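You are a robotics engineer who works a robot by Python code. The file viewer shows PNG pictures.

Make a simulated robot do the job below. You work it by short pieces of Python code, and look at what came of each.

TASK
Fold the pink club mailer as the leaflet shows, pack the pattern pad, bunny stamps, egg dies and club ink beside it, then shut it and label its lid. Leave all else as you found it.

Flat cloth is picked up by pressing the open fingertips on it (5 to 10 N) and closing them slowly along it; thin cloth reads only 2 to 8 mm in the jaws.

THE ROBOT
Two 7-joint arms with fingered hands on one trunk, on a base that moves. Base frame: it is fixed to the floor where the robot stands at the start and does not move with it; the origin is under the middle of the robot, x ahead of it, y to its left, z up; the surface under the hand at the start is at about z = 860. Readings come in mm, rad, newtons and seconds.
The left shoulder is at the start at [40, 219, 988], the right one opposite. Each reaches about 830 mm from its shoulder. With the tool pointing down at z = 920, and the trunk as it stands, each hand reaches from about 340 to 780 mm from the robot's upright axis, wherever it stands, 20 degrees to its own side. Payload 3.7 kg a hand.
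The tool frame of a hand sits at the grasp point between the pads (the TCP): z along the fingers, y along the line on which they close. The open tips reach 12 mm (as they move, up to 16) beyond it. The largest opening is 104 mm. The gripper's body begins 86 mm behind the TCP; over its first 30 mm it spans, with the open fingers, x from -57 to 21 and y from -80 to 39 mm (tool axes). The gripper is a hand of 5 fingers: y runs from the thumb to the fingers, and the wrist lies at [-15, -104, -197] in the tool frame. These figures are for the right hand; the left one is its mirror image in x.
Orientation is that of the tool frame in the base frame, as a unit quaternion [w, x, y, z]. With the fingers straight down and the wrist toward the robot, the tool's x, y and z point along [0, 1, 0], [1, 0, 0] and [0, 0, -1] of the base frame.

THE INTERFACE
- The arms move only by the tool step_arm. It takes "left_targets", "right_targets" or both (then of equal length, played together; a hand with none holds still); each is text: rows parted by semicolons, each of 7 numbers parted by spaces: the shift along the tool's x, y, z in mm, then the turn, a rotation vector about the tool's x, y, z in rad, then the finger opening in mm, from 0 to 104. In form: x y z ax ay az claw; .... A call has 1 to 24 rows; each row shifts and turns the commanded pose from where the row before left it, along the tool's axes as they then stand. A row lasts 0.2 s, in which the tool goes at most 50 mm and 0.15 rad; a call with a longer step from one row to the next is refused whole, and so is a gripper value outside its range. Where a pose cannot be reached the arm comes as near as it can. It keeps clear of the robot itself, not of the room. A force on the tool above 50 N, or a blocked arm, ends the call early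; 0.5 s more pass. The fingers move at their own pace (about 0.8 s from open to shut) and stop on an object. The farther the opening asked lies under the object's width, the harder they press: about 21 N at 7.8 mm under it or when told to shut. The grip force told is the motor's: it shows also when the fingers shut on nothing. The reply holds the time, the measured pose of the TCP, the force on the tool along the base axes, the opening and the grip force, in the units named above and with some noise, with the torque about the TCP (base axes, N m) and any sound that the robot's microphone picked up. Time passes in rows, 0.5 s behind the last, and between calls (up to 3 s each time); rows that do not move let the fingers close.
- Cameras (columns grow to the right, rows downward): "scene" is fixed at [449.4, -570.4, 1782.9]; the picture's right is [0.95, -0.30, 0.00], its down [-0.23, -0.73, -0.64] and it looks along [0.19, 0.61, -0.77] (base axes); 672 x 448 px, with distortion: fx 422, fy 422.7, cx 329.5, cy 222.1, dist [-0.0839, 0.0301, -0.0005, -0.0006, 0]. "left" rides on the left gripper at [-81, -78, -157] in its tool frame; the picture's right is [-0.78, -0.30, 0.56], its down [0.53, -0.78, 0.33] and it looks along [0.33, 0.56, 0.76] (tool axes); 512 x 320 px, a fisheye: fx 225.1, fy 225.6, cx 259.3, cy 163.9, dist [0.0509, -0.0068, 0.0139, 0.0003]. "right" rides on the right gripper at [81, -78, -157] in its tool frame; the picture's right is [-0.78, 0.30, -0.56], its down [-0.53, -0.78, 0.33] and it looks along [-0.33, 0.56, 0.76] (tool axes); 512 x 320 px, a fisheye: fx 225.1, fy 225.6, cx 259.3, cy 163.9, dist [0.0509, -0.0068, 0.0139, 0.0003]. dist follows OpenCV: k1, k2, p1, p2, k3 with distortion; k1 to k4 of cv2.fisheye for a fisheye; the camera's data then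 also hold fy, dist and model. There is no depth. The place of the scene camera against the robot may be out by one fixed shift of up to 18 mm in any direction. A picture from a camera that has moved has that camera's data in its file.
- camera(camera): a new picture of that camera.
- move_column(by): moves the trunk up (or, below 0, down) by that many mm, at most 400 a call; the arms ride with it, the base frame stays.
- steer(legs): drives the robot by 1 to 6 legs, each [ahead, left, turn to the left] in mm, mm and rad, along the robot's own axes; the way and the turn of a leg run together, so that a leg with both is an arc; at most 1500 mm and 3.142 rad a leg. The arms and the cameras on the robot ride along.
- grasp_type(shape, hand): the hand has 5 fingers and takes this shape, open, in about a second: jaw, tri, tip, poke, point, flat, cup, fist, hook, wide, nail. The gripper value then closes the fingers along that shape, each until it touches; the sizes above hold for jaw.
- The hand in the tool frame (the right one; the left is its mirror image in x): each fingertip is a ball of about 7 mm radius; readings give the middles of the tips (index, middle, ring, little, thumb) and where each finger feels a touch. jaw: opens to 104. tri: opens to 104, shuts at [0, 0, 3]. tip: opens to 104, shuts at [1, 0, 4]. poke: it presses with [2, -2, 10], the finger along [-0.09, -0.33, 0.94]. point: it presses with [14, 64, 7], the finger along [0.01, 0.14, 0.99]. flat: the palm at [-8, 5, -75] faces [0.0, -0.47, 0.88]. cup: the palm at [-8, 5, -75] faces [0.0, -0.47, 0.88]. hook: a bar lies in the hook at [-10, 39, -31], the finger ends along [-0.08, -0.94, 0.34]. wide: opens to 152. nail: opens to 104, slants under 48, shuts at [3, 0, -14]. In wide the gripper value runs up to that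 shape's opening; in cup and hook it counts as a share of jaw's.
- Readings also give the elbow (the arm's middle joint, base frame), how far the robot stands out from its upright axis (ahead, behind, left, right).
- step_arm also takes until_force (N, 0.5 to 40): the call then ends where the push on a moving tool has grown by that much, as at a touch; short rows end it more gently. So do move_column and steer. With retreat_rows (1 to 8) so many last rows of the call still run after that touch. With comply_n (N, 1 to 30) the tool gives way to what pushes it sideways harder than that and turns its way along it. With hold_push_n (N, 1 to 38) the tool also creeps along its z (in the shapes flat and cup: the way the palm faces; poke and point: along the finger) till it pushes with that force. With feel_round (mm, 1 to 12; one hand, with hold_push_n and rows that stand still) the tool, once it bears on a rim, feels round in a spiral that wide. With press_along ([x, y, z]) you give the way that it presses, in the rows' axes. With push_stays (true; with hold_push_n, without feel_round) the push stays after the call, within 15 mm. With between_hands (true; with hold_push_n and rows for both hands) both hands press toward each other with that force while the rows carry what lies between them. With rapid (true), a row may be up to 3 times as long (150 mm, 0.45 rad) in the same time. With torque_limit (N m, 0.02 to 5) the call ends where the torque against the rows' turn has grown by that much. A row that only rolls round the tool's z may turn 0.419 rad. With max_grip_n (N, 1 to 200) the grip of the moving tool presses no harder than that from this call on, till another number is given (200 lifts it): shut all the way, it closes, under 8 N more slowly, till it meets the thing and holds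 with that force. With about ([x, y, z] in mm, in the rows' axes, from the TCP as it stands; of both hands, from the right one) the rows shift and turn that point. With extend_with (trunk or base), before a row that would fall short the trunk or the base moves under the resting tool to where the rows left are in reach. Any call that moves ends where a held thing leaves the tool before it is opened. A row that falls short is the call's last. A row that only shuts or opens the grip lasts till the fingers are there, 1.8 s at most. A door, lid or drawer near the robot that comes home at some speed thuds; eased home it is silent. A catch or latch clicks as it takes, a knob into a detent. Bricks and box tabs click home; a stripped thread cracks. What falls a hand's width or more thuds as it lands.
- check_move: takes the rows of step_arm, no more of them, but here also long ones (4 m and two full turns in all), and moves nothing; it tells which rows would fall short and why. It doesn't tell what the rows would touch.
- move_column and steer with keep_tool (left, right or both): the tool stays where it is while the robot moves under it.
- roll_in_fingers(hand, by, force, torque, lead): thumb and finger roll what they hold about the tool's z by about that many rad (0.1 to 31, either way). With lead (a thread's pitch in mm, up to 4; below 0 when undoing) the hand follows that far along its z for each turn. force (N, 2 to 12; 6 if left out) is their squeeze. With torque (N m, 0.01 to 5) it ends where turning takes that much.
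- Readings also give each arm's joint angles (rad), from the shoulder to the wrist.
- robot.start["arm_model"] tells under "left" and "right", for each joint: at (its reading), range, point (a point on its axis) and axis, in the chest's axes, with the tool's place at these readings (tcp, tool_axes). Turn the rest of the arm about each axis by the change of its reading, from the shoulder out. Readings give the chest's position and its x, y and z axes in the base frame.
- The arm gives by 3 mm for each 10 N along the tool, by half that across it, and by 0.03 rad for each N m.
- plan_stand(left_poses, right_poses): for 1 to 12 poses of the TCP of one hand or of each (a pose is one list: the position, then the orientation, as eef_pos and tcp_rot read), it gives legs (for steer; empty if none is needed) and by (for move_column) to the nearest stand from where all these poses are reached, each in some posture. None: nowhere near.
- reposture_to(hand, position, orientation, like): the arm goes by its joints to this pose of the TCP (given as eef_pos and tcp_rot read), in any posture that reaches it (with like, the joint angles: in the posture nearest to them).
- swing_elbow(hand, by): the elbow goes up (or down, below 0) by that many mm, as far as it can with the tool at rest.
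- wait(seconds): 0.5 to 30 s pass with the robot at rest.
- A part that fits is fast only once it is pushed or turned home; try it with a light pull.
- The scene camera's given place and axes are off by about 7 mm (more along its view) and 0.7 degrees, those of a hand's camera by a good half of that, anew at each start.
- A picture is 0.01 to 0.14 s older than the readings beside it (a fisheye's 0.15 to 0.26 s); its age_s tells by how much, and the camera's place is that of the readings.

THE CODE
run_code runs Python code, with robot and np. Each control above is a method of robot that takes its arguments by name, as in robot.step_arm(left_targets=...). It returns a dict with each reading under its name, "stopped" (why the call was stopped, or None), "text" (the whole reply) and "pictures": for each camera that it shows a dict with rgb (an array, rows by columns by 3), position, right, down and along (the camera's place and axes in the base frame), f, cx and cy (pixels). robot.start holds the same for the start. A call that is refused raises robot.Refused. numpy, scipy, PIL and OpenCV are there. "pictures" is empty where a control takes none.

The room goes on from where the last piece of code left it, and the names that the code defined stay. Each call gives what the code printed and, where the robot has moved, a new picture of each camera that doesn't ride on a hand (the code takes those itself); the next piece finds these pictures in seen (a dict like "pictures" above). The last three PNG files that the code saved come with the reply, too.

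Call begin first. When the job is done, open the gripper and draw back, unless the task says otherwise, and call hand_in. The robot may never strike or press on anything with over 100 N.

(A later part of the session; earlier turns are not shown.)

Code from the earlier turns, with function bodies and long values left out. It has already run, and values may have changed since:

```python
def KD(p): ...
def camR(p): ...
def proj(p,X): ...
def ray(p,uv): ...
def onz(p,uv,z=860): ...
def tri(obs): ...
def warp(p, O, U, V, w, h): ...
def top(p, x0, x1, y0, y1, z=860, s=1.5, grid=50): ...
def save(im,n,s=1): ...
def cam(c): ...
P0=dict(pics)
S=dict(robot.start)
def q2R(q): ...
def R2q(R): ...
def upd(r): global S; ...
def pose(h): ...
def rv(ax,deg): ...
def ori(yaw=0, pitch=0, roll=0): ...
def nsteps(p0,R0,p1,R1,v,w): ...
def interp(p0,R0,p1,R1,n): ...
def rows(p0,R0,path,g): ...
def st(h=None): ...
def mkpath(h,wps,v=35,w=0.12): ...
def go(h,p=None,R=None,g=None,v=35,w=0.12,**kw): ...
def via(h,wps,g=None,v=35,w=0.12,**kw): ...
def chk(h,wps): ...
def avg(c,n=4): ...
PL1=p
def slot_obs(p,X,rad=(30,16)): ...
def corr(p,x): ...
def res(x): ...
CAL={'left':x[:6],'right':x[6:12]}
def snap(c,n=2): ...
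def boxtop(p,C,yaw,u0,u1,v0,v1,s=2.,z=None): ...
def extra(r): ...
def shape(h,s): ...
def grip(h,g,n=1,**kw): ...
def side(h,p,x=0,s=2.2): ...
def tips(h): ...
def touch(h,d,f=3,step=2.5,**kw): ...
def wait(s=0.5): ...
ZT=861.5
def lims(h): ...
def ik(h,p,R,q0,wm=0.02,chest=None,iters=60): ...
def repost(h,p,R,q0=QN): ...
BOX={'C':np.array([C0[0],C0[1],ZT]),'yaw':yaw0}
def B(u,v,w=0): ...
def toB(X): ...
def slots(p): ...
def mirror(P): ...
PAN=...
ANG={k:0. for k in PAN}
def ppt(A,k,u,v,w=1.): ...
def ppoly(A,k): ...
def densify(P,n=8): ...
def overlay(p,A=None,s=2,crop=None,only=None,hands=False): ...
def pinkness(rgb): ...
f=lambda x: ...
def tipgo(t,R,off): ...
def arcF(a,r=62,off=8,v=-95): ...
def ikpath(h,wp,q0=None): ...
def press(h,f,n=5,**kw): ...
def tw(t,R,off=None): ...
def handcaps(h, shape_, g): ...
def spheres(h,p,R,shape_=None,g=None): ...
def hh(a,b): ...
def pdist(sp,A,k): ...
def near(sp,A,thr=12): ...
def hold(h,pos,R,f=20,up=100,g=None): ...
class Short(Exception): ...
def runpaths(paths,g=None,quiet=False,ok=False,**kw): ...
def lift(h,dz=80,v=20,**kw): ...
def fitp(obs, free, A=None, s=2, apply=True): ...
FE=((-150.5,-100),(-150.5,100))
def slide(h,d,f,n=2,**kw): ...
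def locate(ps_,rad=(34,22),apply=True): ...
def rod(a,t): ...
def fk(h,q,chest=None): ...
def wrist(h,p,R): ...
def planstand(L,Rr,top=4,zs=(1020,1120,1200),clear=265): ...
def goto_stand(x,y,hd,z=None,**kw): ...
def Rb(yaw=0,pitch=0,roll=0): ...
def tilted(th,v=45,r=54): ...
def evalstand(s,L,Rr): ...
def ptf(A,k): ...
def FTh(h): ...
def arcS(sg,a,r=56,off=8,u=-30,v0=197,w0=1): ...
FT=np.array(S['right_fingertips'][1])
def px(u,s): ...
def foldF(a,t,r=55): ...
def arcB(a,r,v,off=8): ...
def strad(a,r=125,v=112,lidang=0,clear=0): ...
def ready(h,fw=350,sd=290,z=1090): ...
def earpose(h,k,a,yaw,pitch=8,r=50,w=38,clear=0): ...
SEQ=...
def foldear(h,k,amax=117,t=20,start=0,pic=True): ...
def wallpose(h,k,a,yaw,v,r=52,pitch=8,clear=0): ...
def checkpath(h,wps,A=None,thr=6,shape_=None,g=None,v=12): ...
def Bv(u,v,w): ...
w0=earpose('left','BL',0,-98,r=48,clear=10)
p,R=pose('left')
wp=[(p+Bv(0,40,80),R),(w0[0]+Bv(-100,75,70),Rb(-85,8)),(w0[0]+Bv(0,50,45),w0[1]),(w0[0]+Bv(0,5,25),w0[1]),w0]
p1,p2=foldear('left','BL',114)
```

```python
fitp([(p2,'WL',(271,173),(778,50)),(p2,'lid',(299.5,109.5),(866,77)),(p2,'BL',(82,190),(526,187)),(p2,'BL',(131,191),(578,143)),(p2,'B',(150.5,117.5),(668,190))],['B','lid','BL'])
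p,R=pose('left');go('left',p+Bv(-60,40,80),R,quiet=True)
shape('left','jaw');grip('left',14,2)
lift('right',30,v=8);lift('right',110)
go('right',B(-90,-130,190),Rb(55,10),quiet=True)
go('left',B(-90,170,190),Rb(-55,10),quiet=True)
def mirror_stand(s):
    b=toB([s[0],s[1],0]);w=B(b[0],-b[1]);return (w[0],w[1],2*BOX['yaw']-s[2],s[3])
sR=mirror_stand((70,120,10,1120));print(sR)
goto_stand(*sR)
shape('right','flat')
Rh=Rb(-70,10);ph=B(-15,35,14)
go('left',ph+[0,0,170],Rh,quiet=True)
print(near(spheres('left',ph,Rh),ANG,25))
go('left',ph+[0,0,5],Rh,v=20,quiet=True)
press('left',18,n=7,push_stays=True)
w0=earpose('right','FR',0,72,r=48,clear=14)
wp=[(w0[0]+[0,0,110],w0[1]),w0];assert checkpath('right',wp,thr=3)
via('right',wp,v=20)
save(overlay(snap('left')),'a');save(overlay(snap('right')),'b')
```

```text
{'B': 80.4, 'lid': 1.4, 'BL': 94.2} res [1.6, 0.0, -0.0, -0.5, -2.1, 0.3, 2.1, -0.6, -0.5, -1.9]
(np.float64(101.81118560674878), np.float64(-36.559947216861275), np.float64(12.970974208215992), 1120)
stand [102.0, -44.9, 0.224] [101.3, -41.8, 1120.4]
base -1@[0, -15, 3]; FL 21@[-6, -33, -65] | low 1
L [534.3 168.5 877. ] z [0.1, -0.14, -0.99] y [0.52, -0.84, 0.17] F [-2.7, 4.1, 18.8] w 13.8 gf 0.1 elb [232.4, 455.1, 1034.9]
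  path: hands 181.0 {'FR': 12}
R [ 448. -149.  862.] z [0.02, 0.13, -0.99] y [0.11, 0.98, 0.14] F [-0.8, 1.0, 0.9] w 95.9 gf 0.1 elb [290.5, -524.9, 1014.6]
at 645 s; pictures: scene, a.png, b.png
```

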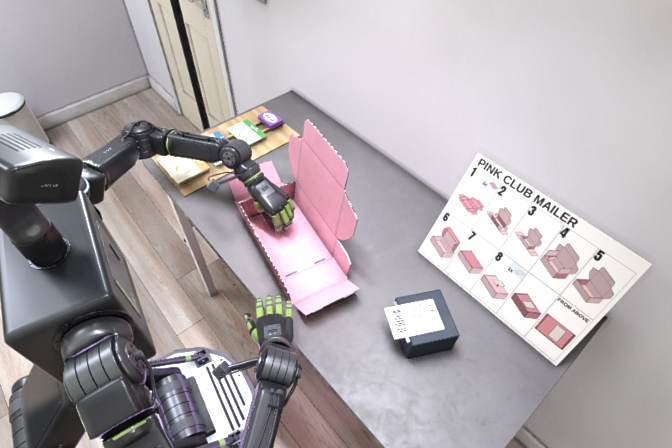

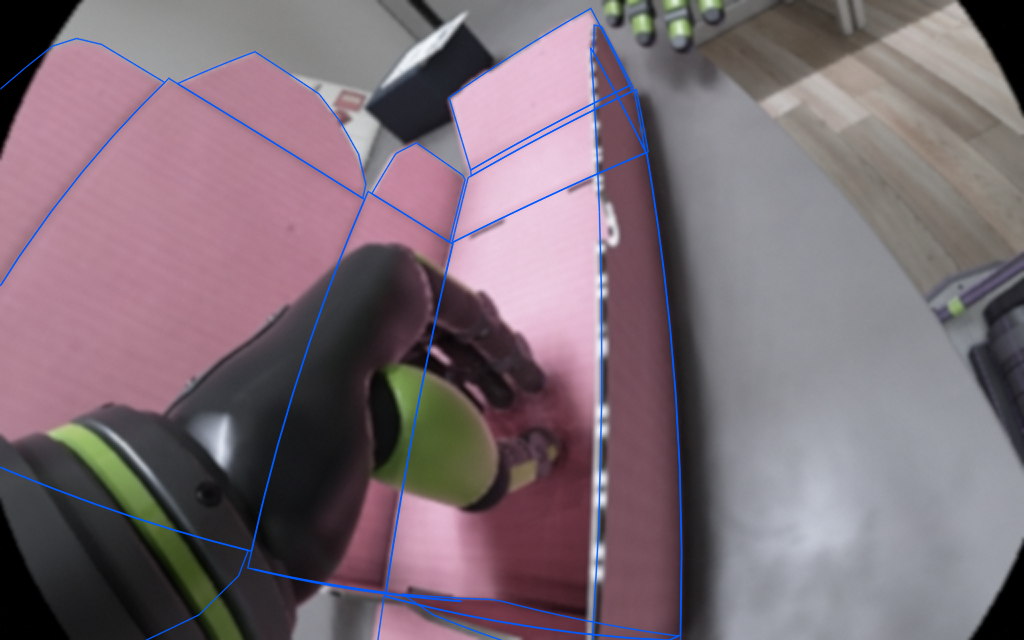

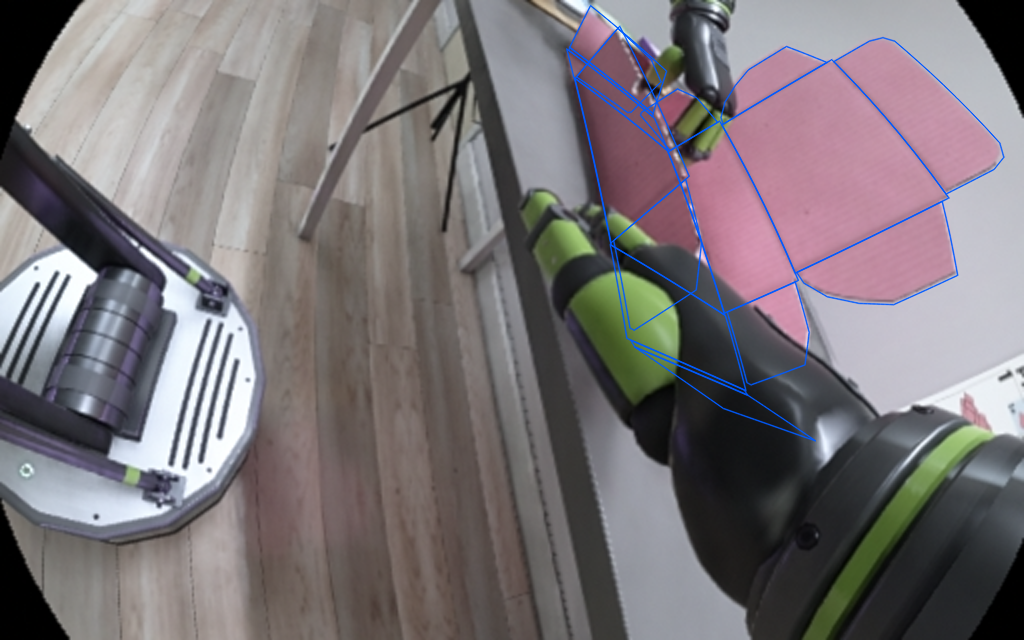

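```python
p1,p2=foldear('right','FR',114)
PLc=corr(PL1,CAL['right']);PSc=corr(P0['scene'],CAL['scene'])
PR={}
for n,a,b in [('topFL',(879,578),(352,438)),('topFR',(919,669),(497,515)),('labFL',(865,596),(365,479)),('labFR',(889,658),(466,529)),('labNL',(768,615),(291,635)),('labNR',(790,680),(421,690))]:
    X,e=tri([(PSc,px(a,2)),(PLc,px(b,2.5))]);PR[n]=X;print(n,X,toB(X),np.abs(e).max())
w0=earpose('right','BR',0,98,r=48,clear=10);sp=spheres('right',*w0,'flat');m=(sp[0][:,0]+sp[1]>715)&(sp[0][:,1]-sp[1]<-130);print((sp[0][m,2]-sp[1][m]).min())
```

```text
FR 60 [-0.4, -1.4, -0.6]
FR 114 [0.6, 0.3, 0.1]
topFL [ 843.6 -174.2  941.2] [ 220.1 -362.4   79.7] 0.3
topFR [ 835.6 -286.9  936.9] [ 189.8 -471.4   75.4] 0.3
labFL [ 817.1 -191.3  943.1] [ 190.7 -373.9   81.6] 0.3
labFR [ 811.6 -265.5  939.4] [ 170.5 -445.6   77.9] 0.8
labNL [ 707.  -178.6  940.4] [  85.3 -339.5   78.9] 1.1
labNR [ 700.8 -255.4  936.5] [  63.9 -413.6   75. ] 0.6
919.97151505545
at 676 s; pictures: scene, a.png, b.png
```

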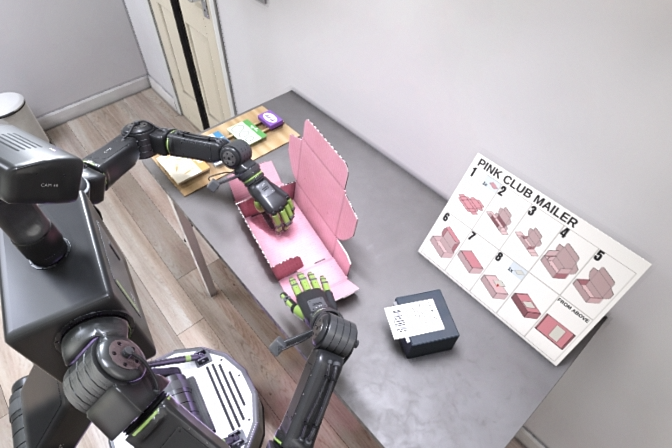

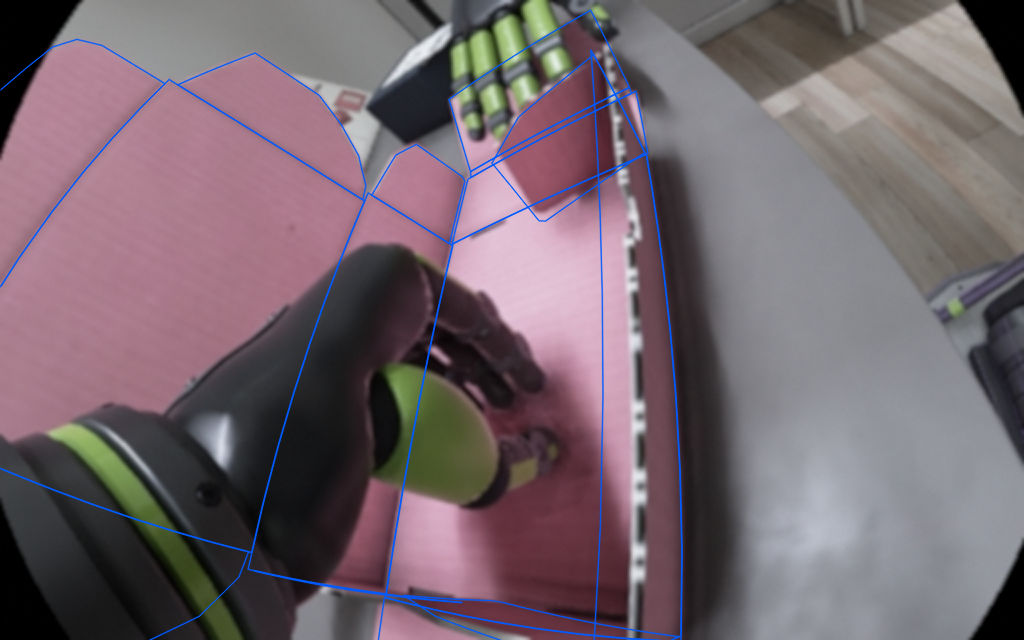

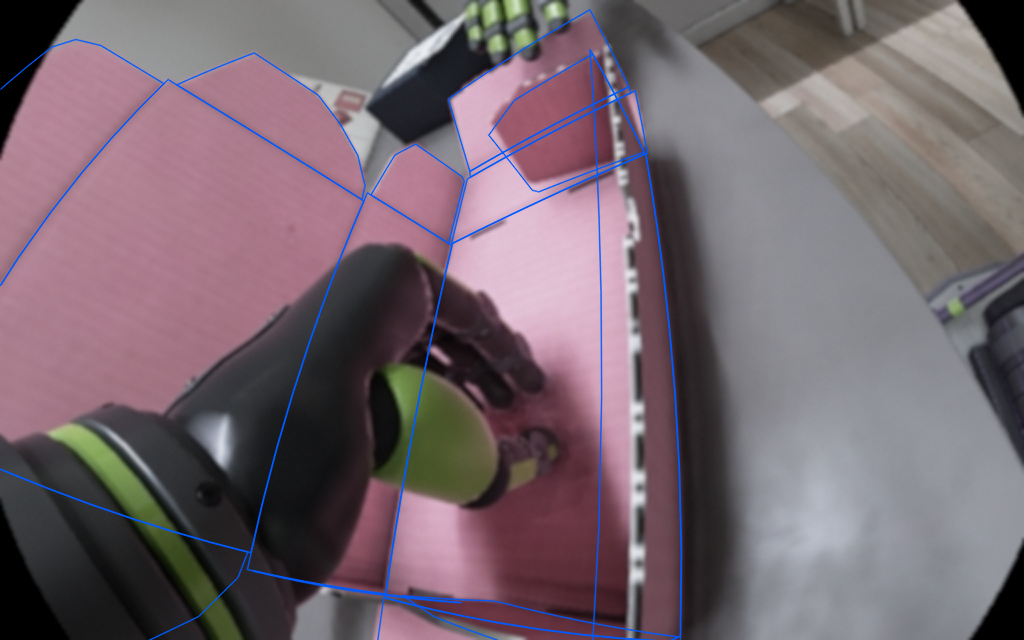

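```python
fitp([(p2,'F',FE,(639,480)),(p2,'F',FE,(634,300)),(p2,'FR',(-131,-191),(495,127)),(p2,'FR',(-82,-190),(529,182))],['F','FR'])
def standdist(sp):
    lo=np.array([698,-292,860]);hi=np.array([848,-160,943]);d=np.maximum(np.maximum(lo-sp[0],sp[0]-hi),0)
    return (np.linalg.norm(d,axis=1)-sp[1]).min()
w0=earpose('right','BR',0,98,r=48,clear=10)
p,R=pose('right')
wp=[(p+Bv(0,-20,40),R),(w0[0]+Bv(-100,-75,70),Rb(85,8)),(w0[0]+Bv(0,-50,50),w0[1]),(w0[0]+Bv(0,-5,25),w0[1]),w0]
print(min(standdist(spheres('right',*w)) for w in mkpath('right',wp,15)))
assert checkpath('right',wp,thr=3)
ikpath('right',wp[2:])
```

```text
{'F': 79.0, 'FR': 93.2} res [0.1, -0.5, -3.0, -2.0, -0.4, 1.4]
-1.124336628002954
  path: hands 157.8 {'BR': 7, 'IR': 3}
Traceback (most recent call last):
  File "code77", line 10, in <module>
    assert checkpath('right',wp,thr=3)
           ~~~~~~~~~^^^^^^^^^^^^^^^^^^
AssertionError
at 676 s; pictures: none, as the robot has not moved
```

```python
def foldear(h,k,amax=114,t=20,start=0,pitch=8,dry=False):
    sg=1 if h=='left' else -1
    aa,yy=np.array(SEQ[k[0]]).T
    P=lambda a,c=0: earpose(h,k,a,-sg*np.interp(a,aa,yy),pitch=pitch,r=48,clear=c)
    oth='right' if h=='left' else 'left'
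    if dry:
        for a in (0,30,60,90,amax):
            sp=spheres(h,*P(a));print(a,near(sp,dict(ANG,**{k:a})),'stand %.0f'%standdist(sp))
        ikpath(h,[P(0),P(60)]);return
    for seg in ([a for a in (0,15,30,45,60) if a>=start],[a for a in (75,90,105) if start<=a<amax]+[amax]):
        if seg: via(h,[P(a) for a in seg],v=7,quiet=True);print(k,seg[-1],S[h+'_contact_force'])
    wait(t);p1=snap(oth)
    via(h,[P(a) for a in (100,85,70)],v=8,quiet=True)
    p,R=pose(h);go(h,p+rv('z',BOX['yaw'])@[0,sg*30,30],R,v=15,quiet=True);wait(1)
    p2=snap(oth)
    ANG[k]=92
    save(overlay(p1,dict(ANG,**{k:amax})),'a');save(overlay(p2),'b');return p1,p2
foldear('right','BR',pitch=-2,dry=True)
w0=earpose('right','BR',0,98,pitch=-2,r=48,clear=10)
wp=[(p+Bv(0,-20,60),R),(w0[0]+Bv(-100,-65,90),Rb(85,0)),(w0[0]+Bv(0,-45,65),w0[1]),(w0[0]+Bv(0,-2,28),w0[1]),w0]
print(min(standdist(spheres('right',*w)) for w in mkpath('right',wp,15)))
checkpath('right',wp,thr=3);chk('right',wp)
```

```text
0 BR 0@[11, 86, -37] | low 26 stand 23
30 BR 0@[12, 97, -26] | low 32 stand 25
60 BR 0@[12, 97, -26] | low 37 stand 53
90 BR 0@[-12, 106, -19] | low 39 stand 69
114 BR 0@[-33, 98, -23] | low 39 stand 80
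[ 725.  -106.8  878.9] [1.33, 0.42, -1.03, 0.68, 1.69, -1.61, -1.46] err 0.0 0.0 m 0.39 [ 496.  -292.8 1060.6]
[ 649.8 -106.7  890.1] [1.25, 0.71, -1.12, 1.32, 1.81, -1.44, -1.08] err 0.0 0.0 m 0.57 [ 466.3 -381.8 1049.4]
23.179844243633596
  path: hands 156.2 {'BR': 7}
every row is in reach
right fingertips at the last pose, as now bent (base frame): [[692.0, -18.0, 896.0], [710.0, -2.0, 892.0], [734.0, -2.0, 896.0], [762.0, -15.0, 909.0], [678.0, -64.0, 921.0]]
at 676 s; pictures: scene
```

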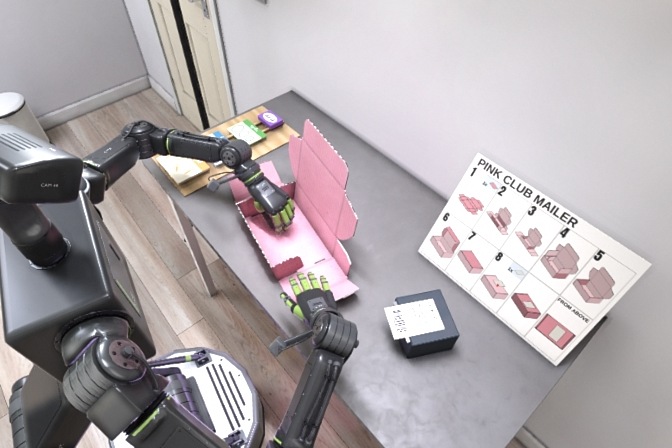

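```python
via('right',wp,v=20)
p1,p2=foldear('right','BR',114,pitch=-2)
save(overlay(snap('scene'),s=4,crop=(200,110,450,330)),'c')
```

```text
R [ 734.2 -105.   876.6] z [0.01, -0.03, -1.0] y [-0.33, 0.94, -0.04] F [0.1, 1.2, -0.1] w 95.9 gf 0.0 elb [498.2, -264.8, 1053.0]
BR 60 [-0.3, -0.9, 0.2]
BR 114 [0.2, -2.2, -0.5]
at 712 s; pictures: scene, a.png, b.png, c.png
```

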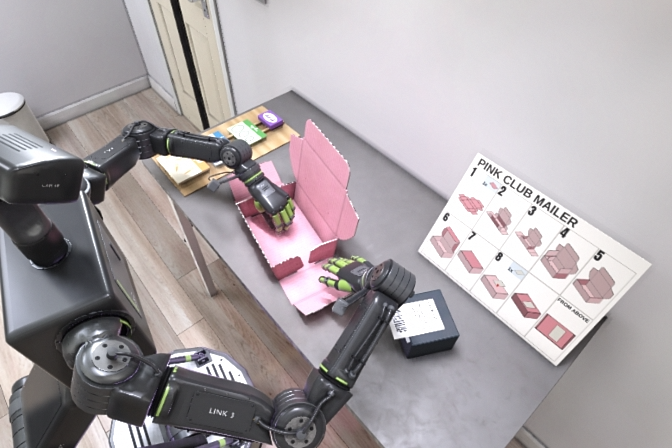

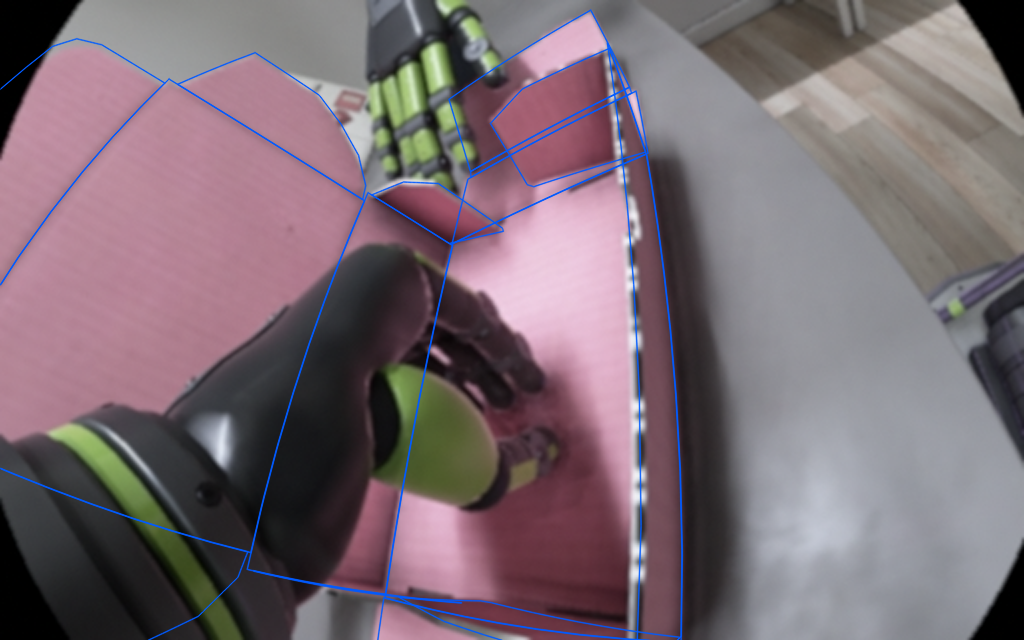

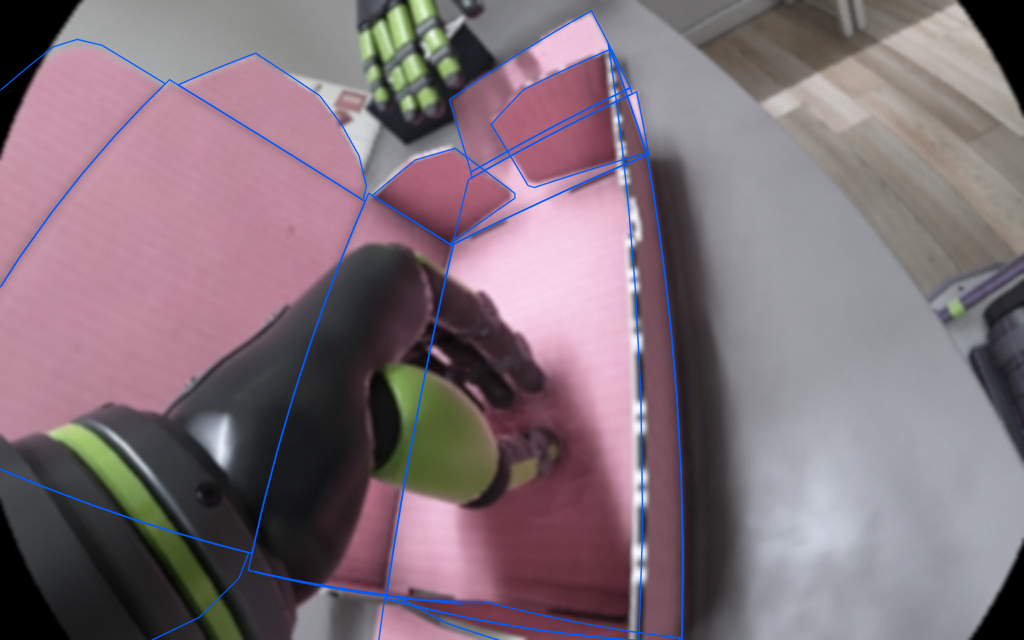

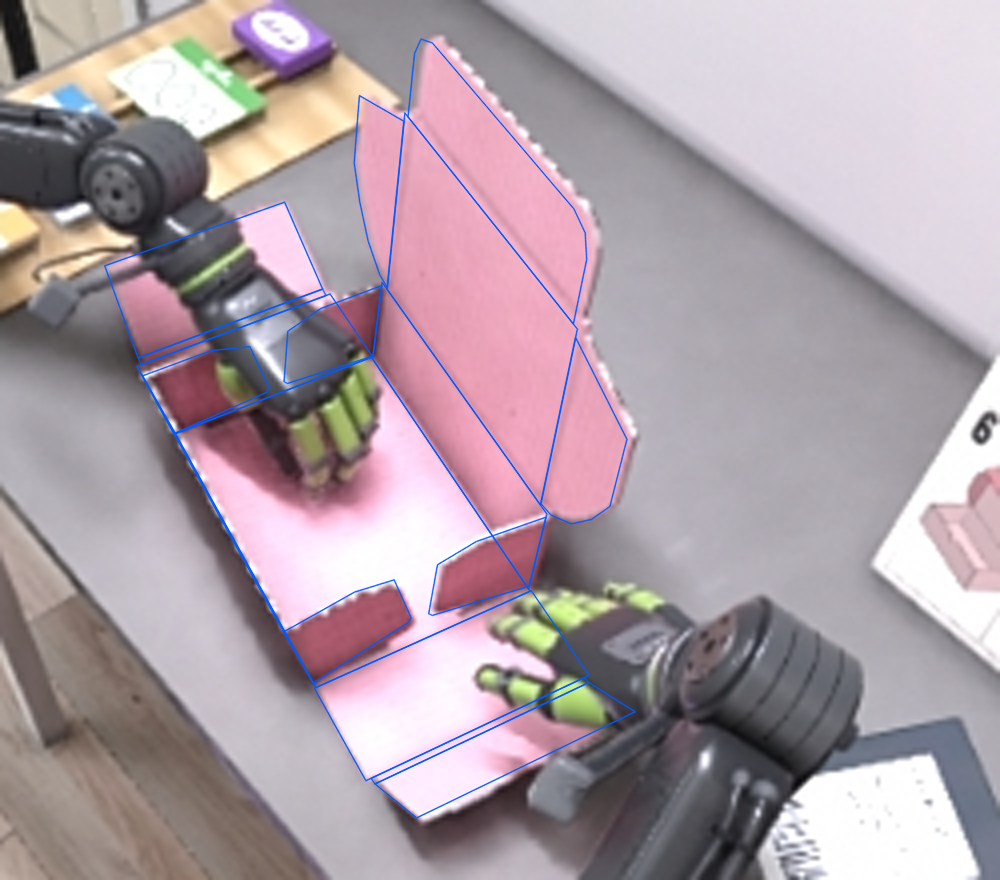

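```python
ANG['B']=79.5;ANG['BR']=92
def contact(h,A,k,uv,R,off_,shape_,keys,g=None,clear=0,mask=None):
    Rk,tk=ptf(A,k);n=rv('z',BOX['yaw'])@(Rk@[0,0,-1.]);c=ppt(A,k,*uv);off=30.
    for _ in range(12):
        sp=spheres(h,tipgo(c+n*off,R,off_),R,shape_,g)
        if mask is not None: m=mask(sp[2]);sp=(sp[0][m],sp[1][m],sp[2][m])
        off-=min(pdist(sp,A,kk)[0] for kk in keys)*0.8
    return tipgo(c+n*(off+clear),R,off_),R
nb=lambda a,c=0: contact('right',dict(ANG,B=a),'B',(77+38,-88),Rb(96,0),FT,'flat',['B','lid','WR'],clear=c)
for a in (79,91): sp=spheres('right',*nb(a));print(toB(nb(a)[0]+nb(a)[1]@FT),near(sp,dict(ANG,B=a),15),standdist(sp))
p,R=pose('right');w0=nb(79,8)
wpb=[(p+Bv(0,-50,10),R),(w0[0]+Bv(0,-110,25),w0[1]),(w0[0]+Bv(0,-50,0),w0[1]),w0]
checkpath('right',wpb);print(min(standdist(spheres('right',*w)) for w in mkpath('right',wpb,15)));ikpath('right',wpb[1:])
def sideA(h,a,clear=0,ex=0):
    s='L' if h=='left' else 'R';sg=1 if h=='left' else -1
    A=dict(ANG);A['O'+s]=a;A['S'+s]+=ex/2;A['I'+s]+=ex/2
    R=Rb(-sg*88,10 if a>10 or h=='right' else 5)
    d=np.interp(a,[0,15,30,45,60,90],[232,222,208,186,181,180])
    k=('I' if d>200 else 'O')+s
    return contact(h,A,k,(-10,sg*d),R,FTh(h),'flat',['O'+s,'S'+s,'I'+s],clear=clear)
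spl=spheres('left',*pose('left'))
for a in (0,15,30,45,60,75,91):
    w_=sideA('right',a);sp=spheres('right',*w_);print(a,toB(w_[0]+w_[1]@FT),near(sp,dict(ANG,OR=a)),round(standdist(sp)),near(spl,dict(ANG,OR=a),20))
```

```text
[115.3 -88.   32.3] B -0@[11, 86, -37]; BR 0@[10, 79, -45]; lid 9@[9, 71, -52]; WR 3@[7, 50, -69] | low 25 66.44539105395337
[106.3 -88.   39.5] B 0@[12, 97, -26]; BR 3@[10, 82, -41]; lid 9@[10, 79, -45]; WR 6@[9, 71, -52] | low 32 70.6398369944985
  path: hands 113.7 {'B': 8, 'BR': 9, 'lid': 14, 'WR': 10}
18.497026612077164
[ 737.  -137.   897.5] [1.37, 0.44, -0.97, 0.59, 1.69, -1.67, -1.51] err 0.0 0.0 m 0.33 [ 498.1 -299.7 1070.5]
[725.1 -78.2 872.5] [1.31, 0.37, -1.0, 0.67, 1.69, -1.57, -1.42] err 0.0 0.0 m 0.44 [ 497.6 -279.2 1052.8]
[715.1 -29.2 872.5] [1.31, 0.3, -1.02, 0.69, 1.67, -1.52, -1.34] err 0.0 0.0 m 0.49 [ 498.7 -255.1 1051.2]
0 [ -10.  -228.8   18. ] IR 0@[-12, 106, -19] | low 10 39 base 2@[0, -15, 3] | low 3
15 [ -10.  -215.    37.5] IR 0@[-12, 106, -19] | low 30 46 base 2@[0, -15, 3] | low 3
30 [ -10.  -197.7   47.8] OR 9@[-12, 106, -19]; SR 3@[-12, 106, -19]; IR 0@[-12, 106, -19] | low 40 52 base 2@[0, -15, 3] | low 3
45 [ -10.  -171.7   42.9] OR 0@[-12, 106, -19]; SR 1@[-12, 102, -24]; IR 4@[-12, 97, -28] | low 35 56 base 2@[0, -15, 3] | low 3
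60 [ -10.  -156.7   50.6] OR 0@[-12, 106, -19]; SR 5@[-12, 102, -24]; IR 9@[-11, 93, -32] | low 43 62 base 2@[0, -15, 3] | low 3
75 [ -10.  -142.6   58. ] OR 0@[-12, 106, -19]; SR 7@[-12, 102, -24] | low 50 69 base 2@[0, -15, 3] | low 3
91 [ -10.  -126.2   61.6] FR 6@[-12, 106, -19]; OR 0@[-12, 106, -19]; SR 9@[-12, 106, -19] | low 54 75 base 2@[0, -15, 3] | low 3
at 712 s; pictures: none, as the robot has not moved
```

```python
nb=lambda a,c=0: contact('right',dict(ANG,B=a),'B',(77+40,-94),Rb(100,0),FT,'flat',['B','lid','WR','BR'],clear=c)
p,R=pose('right');w0=nb(79,8)
wpb=[(p+Bv(0,-50,10),R),(w0[0]+Bv(0,-105,28),w0[1]),(w0[0]+Bv(0,-45,3),w0[1]),w0]
assert checkpath('right',wpb,thr=3);print(min(standdist(spheres('right',*w)) for w in mkpath('right',wpb,15)))
via('right',wpb,v=18,quiet=True)
via('right',[nb(a) for a in (82,87,92)],v=3,quiet=True);wait(3);st('right')
via('right',[w0],v=4,quiet=True);ANG['B']=85.5
via('right',wpb[2::-1],v=18,quiet=True)
p1=snap('left');save(overlay(p1),'a')
nf=lambda a,c=0: wallpose('right','F',a,85,-75,r=45,clear=c)
w0=nf(77,8)
wpf=[(w0[0]+Bv(0,-60,75),w0[1]),(w0[0]+Bv(0,0,60),w0[1]),w0]
assert checkpath('right',wpf,thr=3)
via('right',wpf,v=20,quiet=True)
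via('right',[nf(a) for a in (80,86,93)],v=3,quiet=True);wait(3)
via('right',[w0],v=4,quiet=True);ANG['F']=85.7
p2=snap('left');save(overlay(p2),'b')
```

```text
path: hands 119.7 {'B': 8, 'BR': 8, 'WR': 12}
23.083837129571776
R [706.5 -37.4 883.2] z [-0.01, 0.0, -1.0] y [-0.36, 0.93, 0.01] F [4.1, -0.6, 1.3] w 0.0 gf 0.1 elb [496.2, -252.3, 1035.9]
  path: hands 123.3 {'F': 5, 'FR': 6}
at 739 s; pictures: scene, a.png, b.png
```

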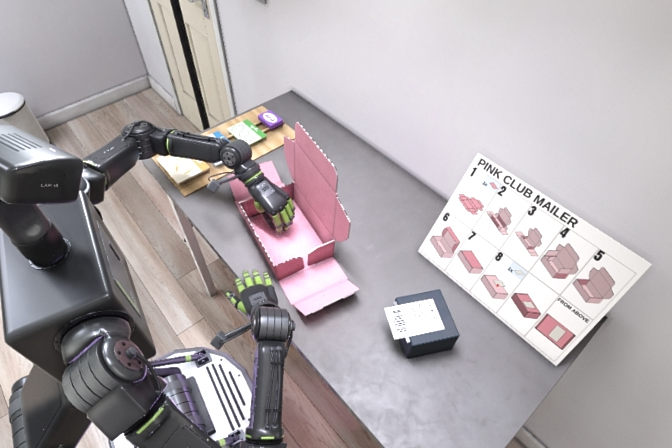

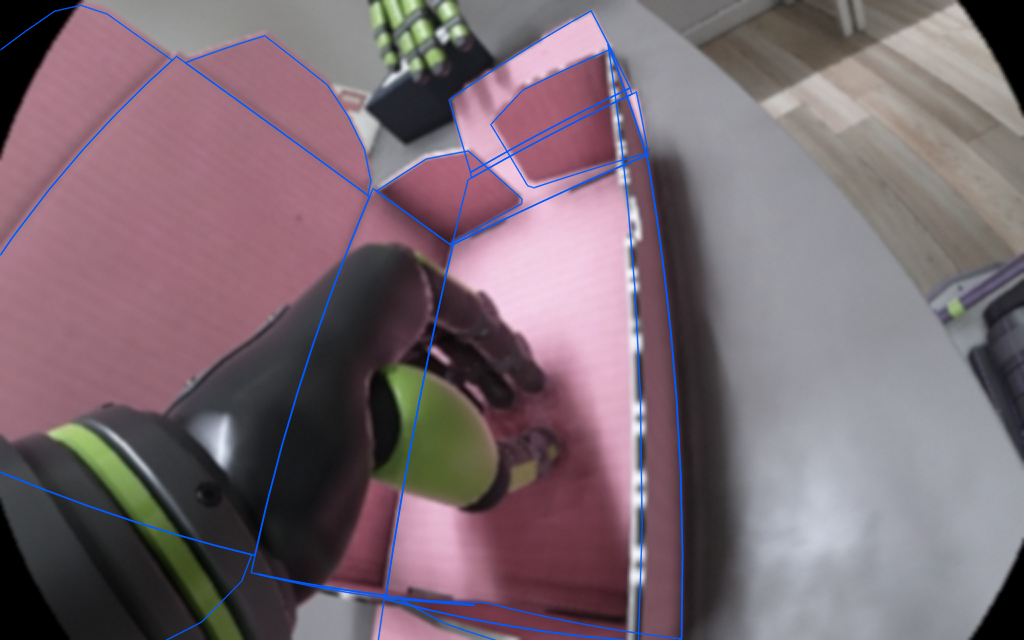

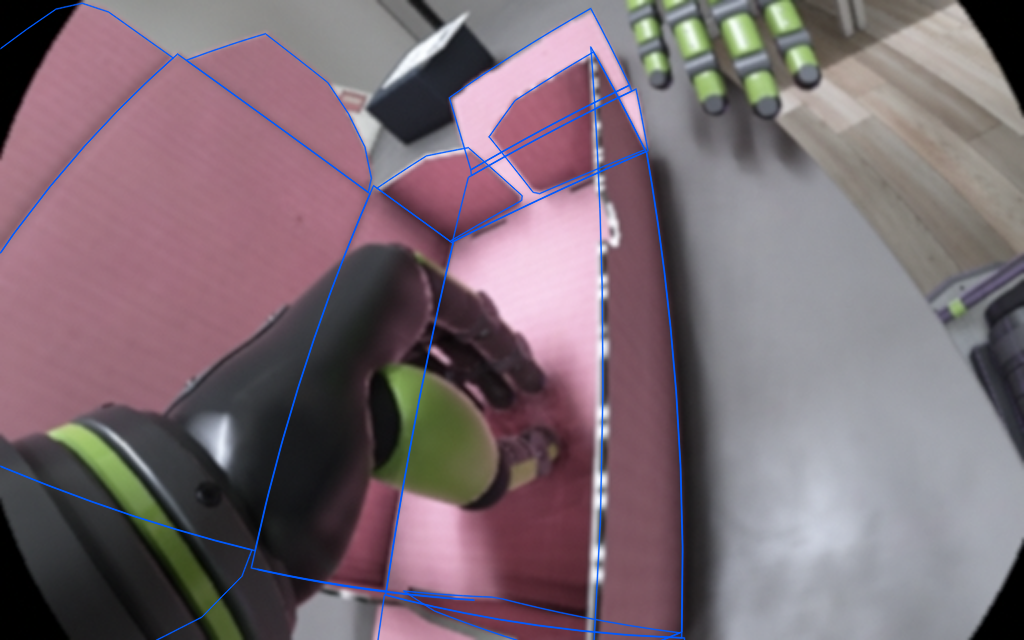

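```python
w0=sideA('right',0,clear=2)
p,R=pose('right')
wp=[(p+Bv(-10,-60,50),R),(w0[0]+Bv(-40,-65,60),w0[1]),(w0[0]+Bv(0,-62,4),w0[1]),(w0[0]+Bv(0,-20,1),w0[1])]
assert checkpath('right',wp,thr=3);print(min(standdist(spheres('right',*w)) for w in mkpath('right',wp,15)))
via('right',wp,v=20,quiet=True)
via('right',[w0]+[sideA('right',a,ex=e) for a,e in((8,8),(15,12),(23,10),(30,6),(38,2),(45,0))],v=6);wait()
p1=snap('left');save(overlay(p1,dict(ANG,OR=45)),'a')
via('right',[sideA('right',a) for a in (60,75,84,90)],v=5);wait();st('right')
p2=snap('left');save(overlay(p2,dict(ANG,OR=90)),'b')
```

```text
path: hands 130.9 {'table': 10}
27.49057170228277
R [ 586.9 -138.2  868.9] z [-0.03, 0.18, -0.98] y [-0.16, 0.97, 0.18] F [0.3, -3.5, 0.5] w 0.0 gf 0.2 elb [390.4, -428.6, 956.5]
R [575.6 -89.4 882.9] z [-0.03, 0.17, -0.99] y [-0.17, 0.97, 0.17] F [-0.8, -0.2, 0.8] w 0.0 gf 0.1 elb [408.6, -403.9, 956.2]
R [575.5 -88.9 883.4] z [-0.03, 0.17, -0.99] y [-0.17, 0.97, 0.17] F [0.6, -0.4, 1.5] w 0.0 gf 0.1 elb [407.5, -400.9, 952.3]
at 752 s; pictures: scene, a.png, b.png
```

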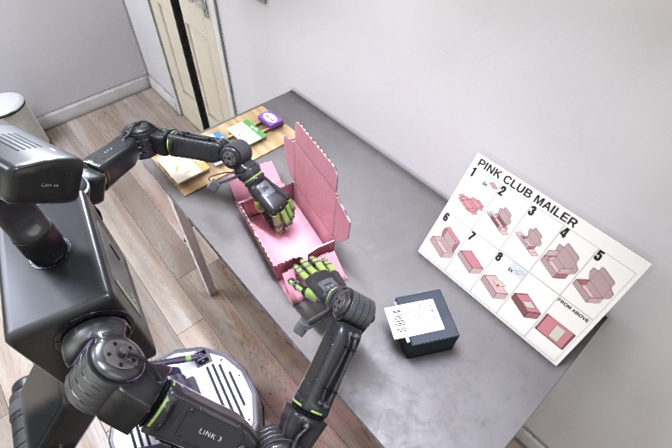

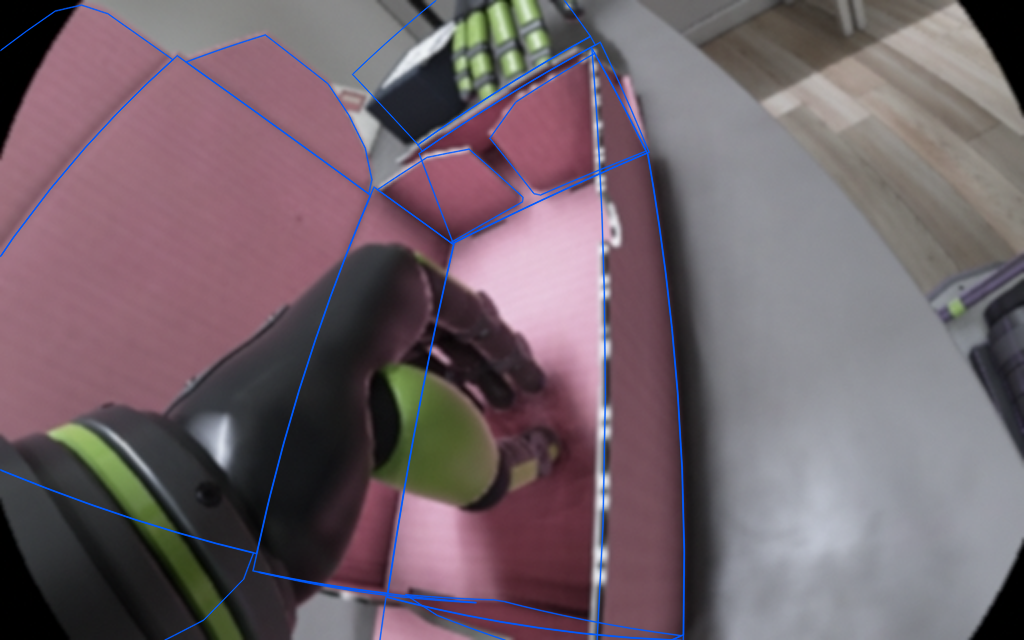

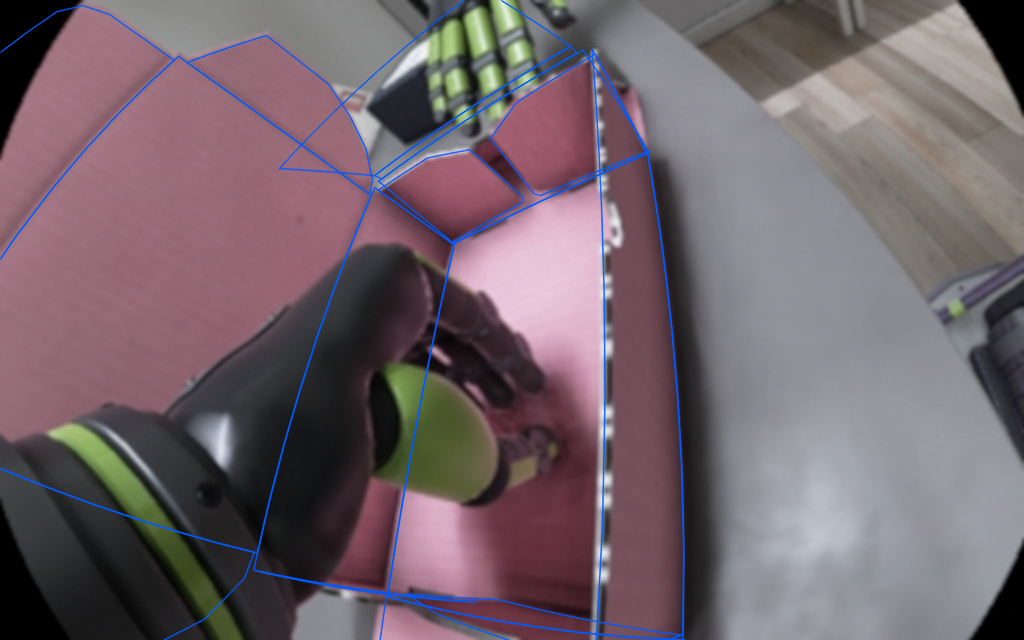

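```python
ps=snap('scene');save(ps['rgb'][220:340,250:390],'a',7)
p,R=pose('right');via('right',[(p+Bv(0,-10,45),R),(p+Bv(0,-60,90),R)],v=10);wait(1)
ps=snap('scene');pl=snap('left');pr=snap('right')
save(overlay(pl,dict(ANG,OR=5,SR=45,IR=45)),'b');save(overlay(pr,dict(ANG,OR=5,SR=45,IR=45)),'c')
```

```text
R [ 586.4 -147.3  973.3] z [-0.02, 0.17, -0.99] y [-0.17, 0.97, 0.17] F [-0.4, -0.8, -0.3] w 0.0 gf 0.0 elb [421.5, -424.9, 1000.5]
at 756 s; pictures: scene, a.png, b.png, c.png
```

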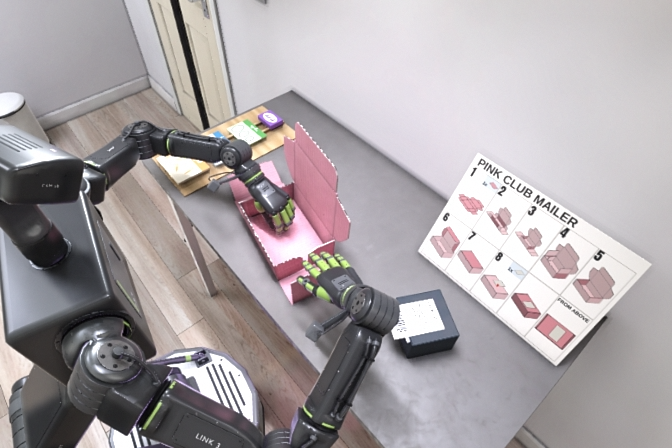

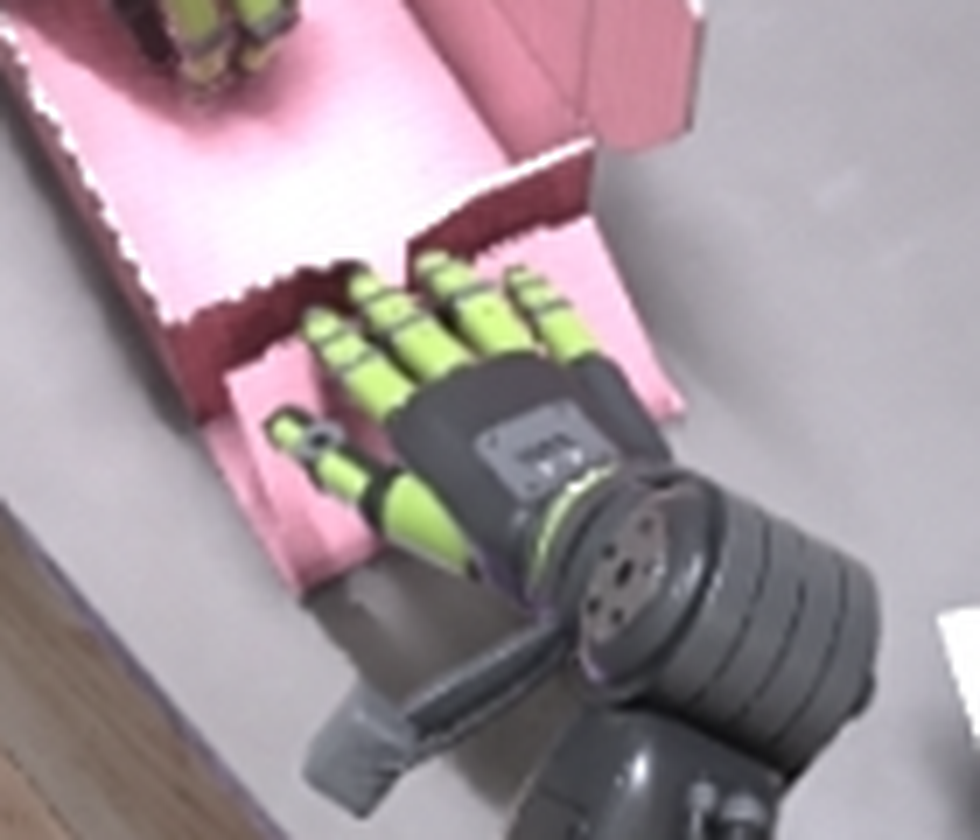

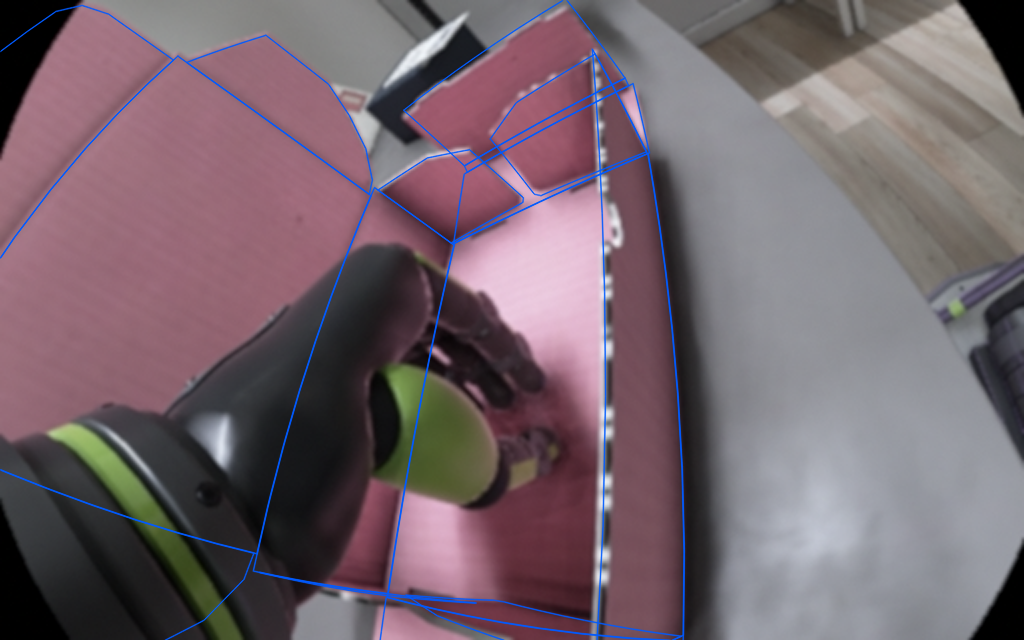

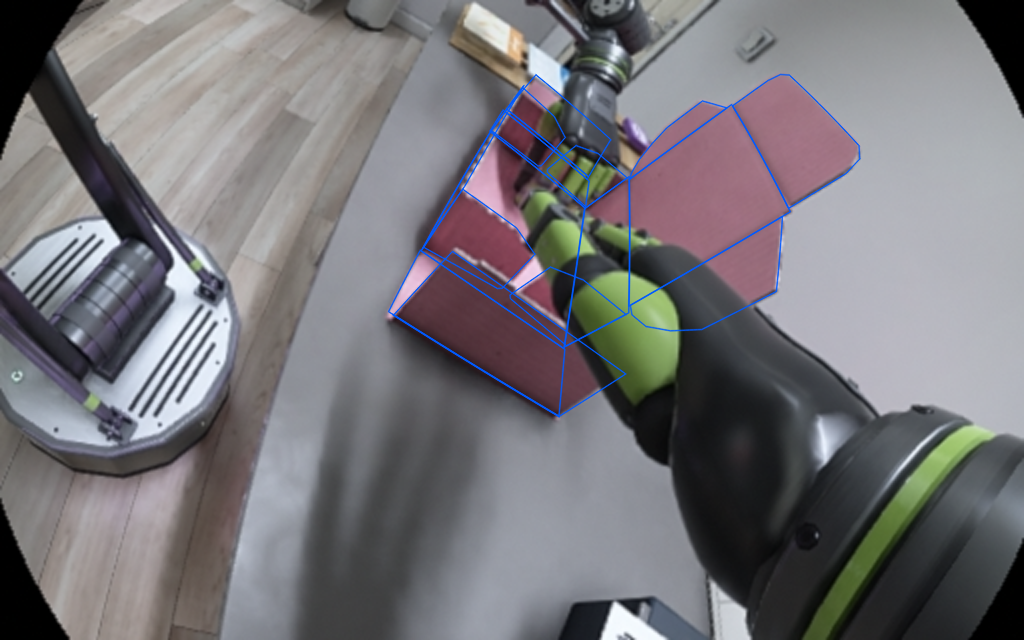

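```python
ANG['OR']=2;ANG['SR']=ANG['IR']=46
shape('right','jaw');grip('right',44,2)
def pinchI(h,a,phi,pitch,r=36,u=-10):
    s='L' if h=='left' else 'R';sg=1 if h=='left' else -1
    A=dict(ANG);A['O'+s]=a;A['S'+s]=A['I'+s]=(phi-a)/2
    return ppt(A,'I'+s,u,sg*(200+r)),Rb(-sg*90,pitch),A
spl=spheres('left',*pose('left'))
seq=[(2,94,0),(15,100,-6),(30,108,-12),(50,118,-20)]
for q in seq:
    p,R,A=pinchI('right',*q);sp=spheres('right',p,R,'jaw',4);print(toB(p),hh(sp,spl),near(sp,A))
p0,R0,_=pinchI('right',*seq[0])
ikpath('right',[pinchI('right',*q)[:2] for q in seq])
wp=[(p0+[0,0,110],R0),(p0,R0)];checkpath('right',wp)
via('right',wp[:1],quiet=True);via('right',wp[1:],v=12)
save(overlay(snap('right')),'a');save(overlay(snap('left')),'b')
```

```text
[ -10.  -195.5   44. ] 127.7 IR 0@[-43, 9, -14] | low 33
[ -10.  -188.4   60.8] 120.2 IR 0@[-43, 9, -14] | low 49
[ -10.  -175.    78.1] 108.4 IR -0@[-43, 9, -14] | low 65
[ -10.  -151.1   95.8] 86.2 IR -1@[-43, 9, -14] | low 82
[584.9 -56.3 905.5] [1.22, 0.75, -1.12, 1.66, 1.75, -1.3, -0.73] err 0.0 0.0 m 0.71 [ 460.3 -394.6 1043.9]
[583.5 -49.5 922.3] [1.35, 0.71, -1.23, 1.65, 1.74, -1.34, -0.65] err 0.0 0.0 m 0.67 [ 474.2 -379.4 1072.3]
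[580.8 -36.3 939.6] [1.47, 0.63, -1.33, 1.63, 1.73, -1.39, -0.56] err 0.0 0.0 m 0.62 [ 487.2 -355.3 1099.5]
[576.  -12.9 957.3] [1.6, 0.49, -1.43, 1.56, 1.73, -1.46, -0.47] err 0.0 0.0 m 0.55 [ 499.6 -313.1 1132.3]
  path: hands 121.3 {}
R [584.5 -59.1 904.9] z [0.0, -0.0, -1.0] y [-0.2, 0.98, -0.0] F [0.0, 1.0, 0.4] w 43.9 gf 0.0 elb [449.0, -364.4, 981.4]
at 763 s; pictures: scene, a.png, b.png
```

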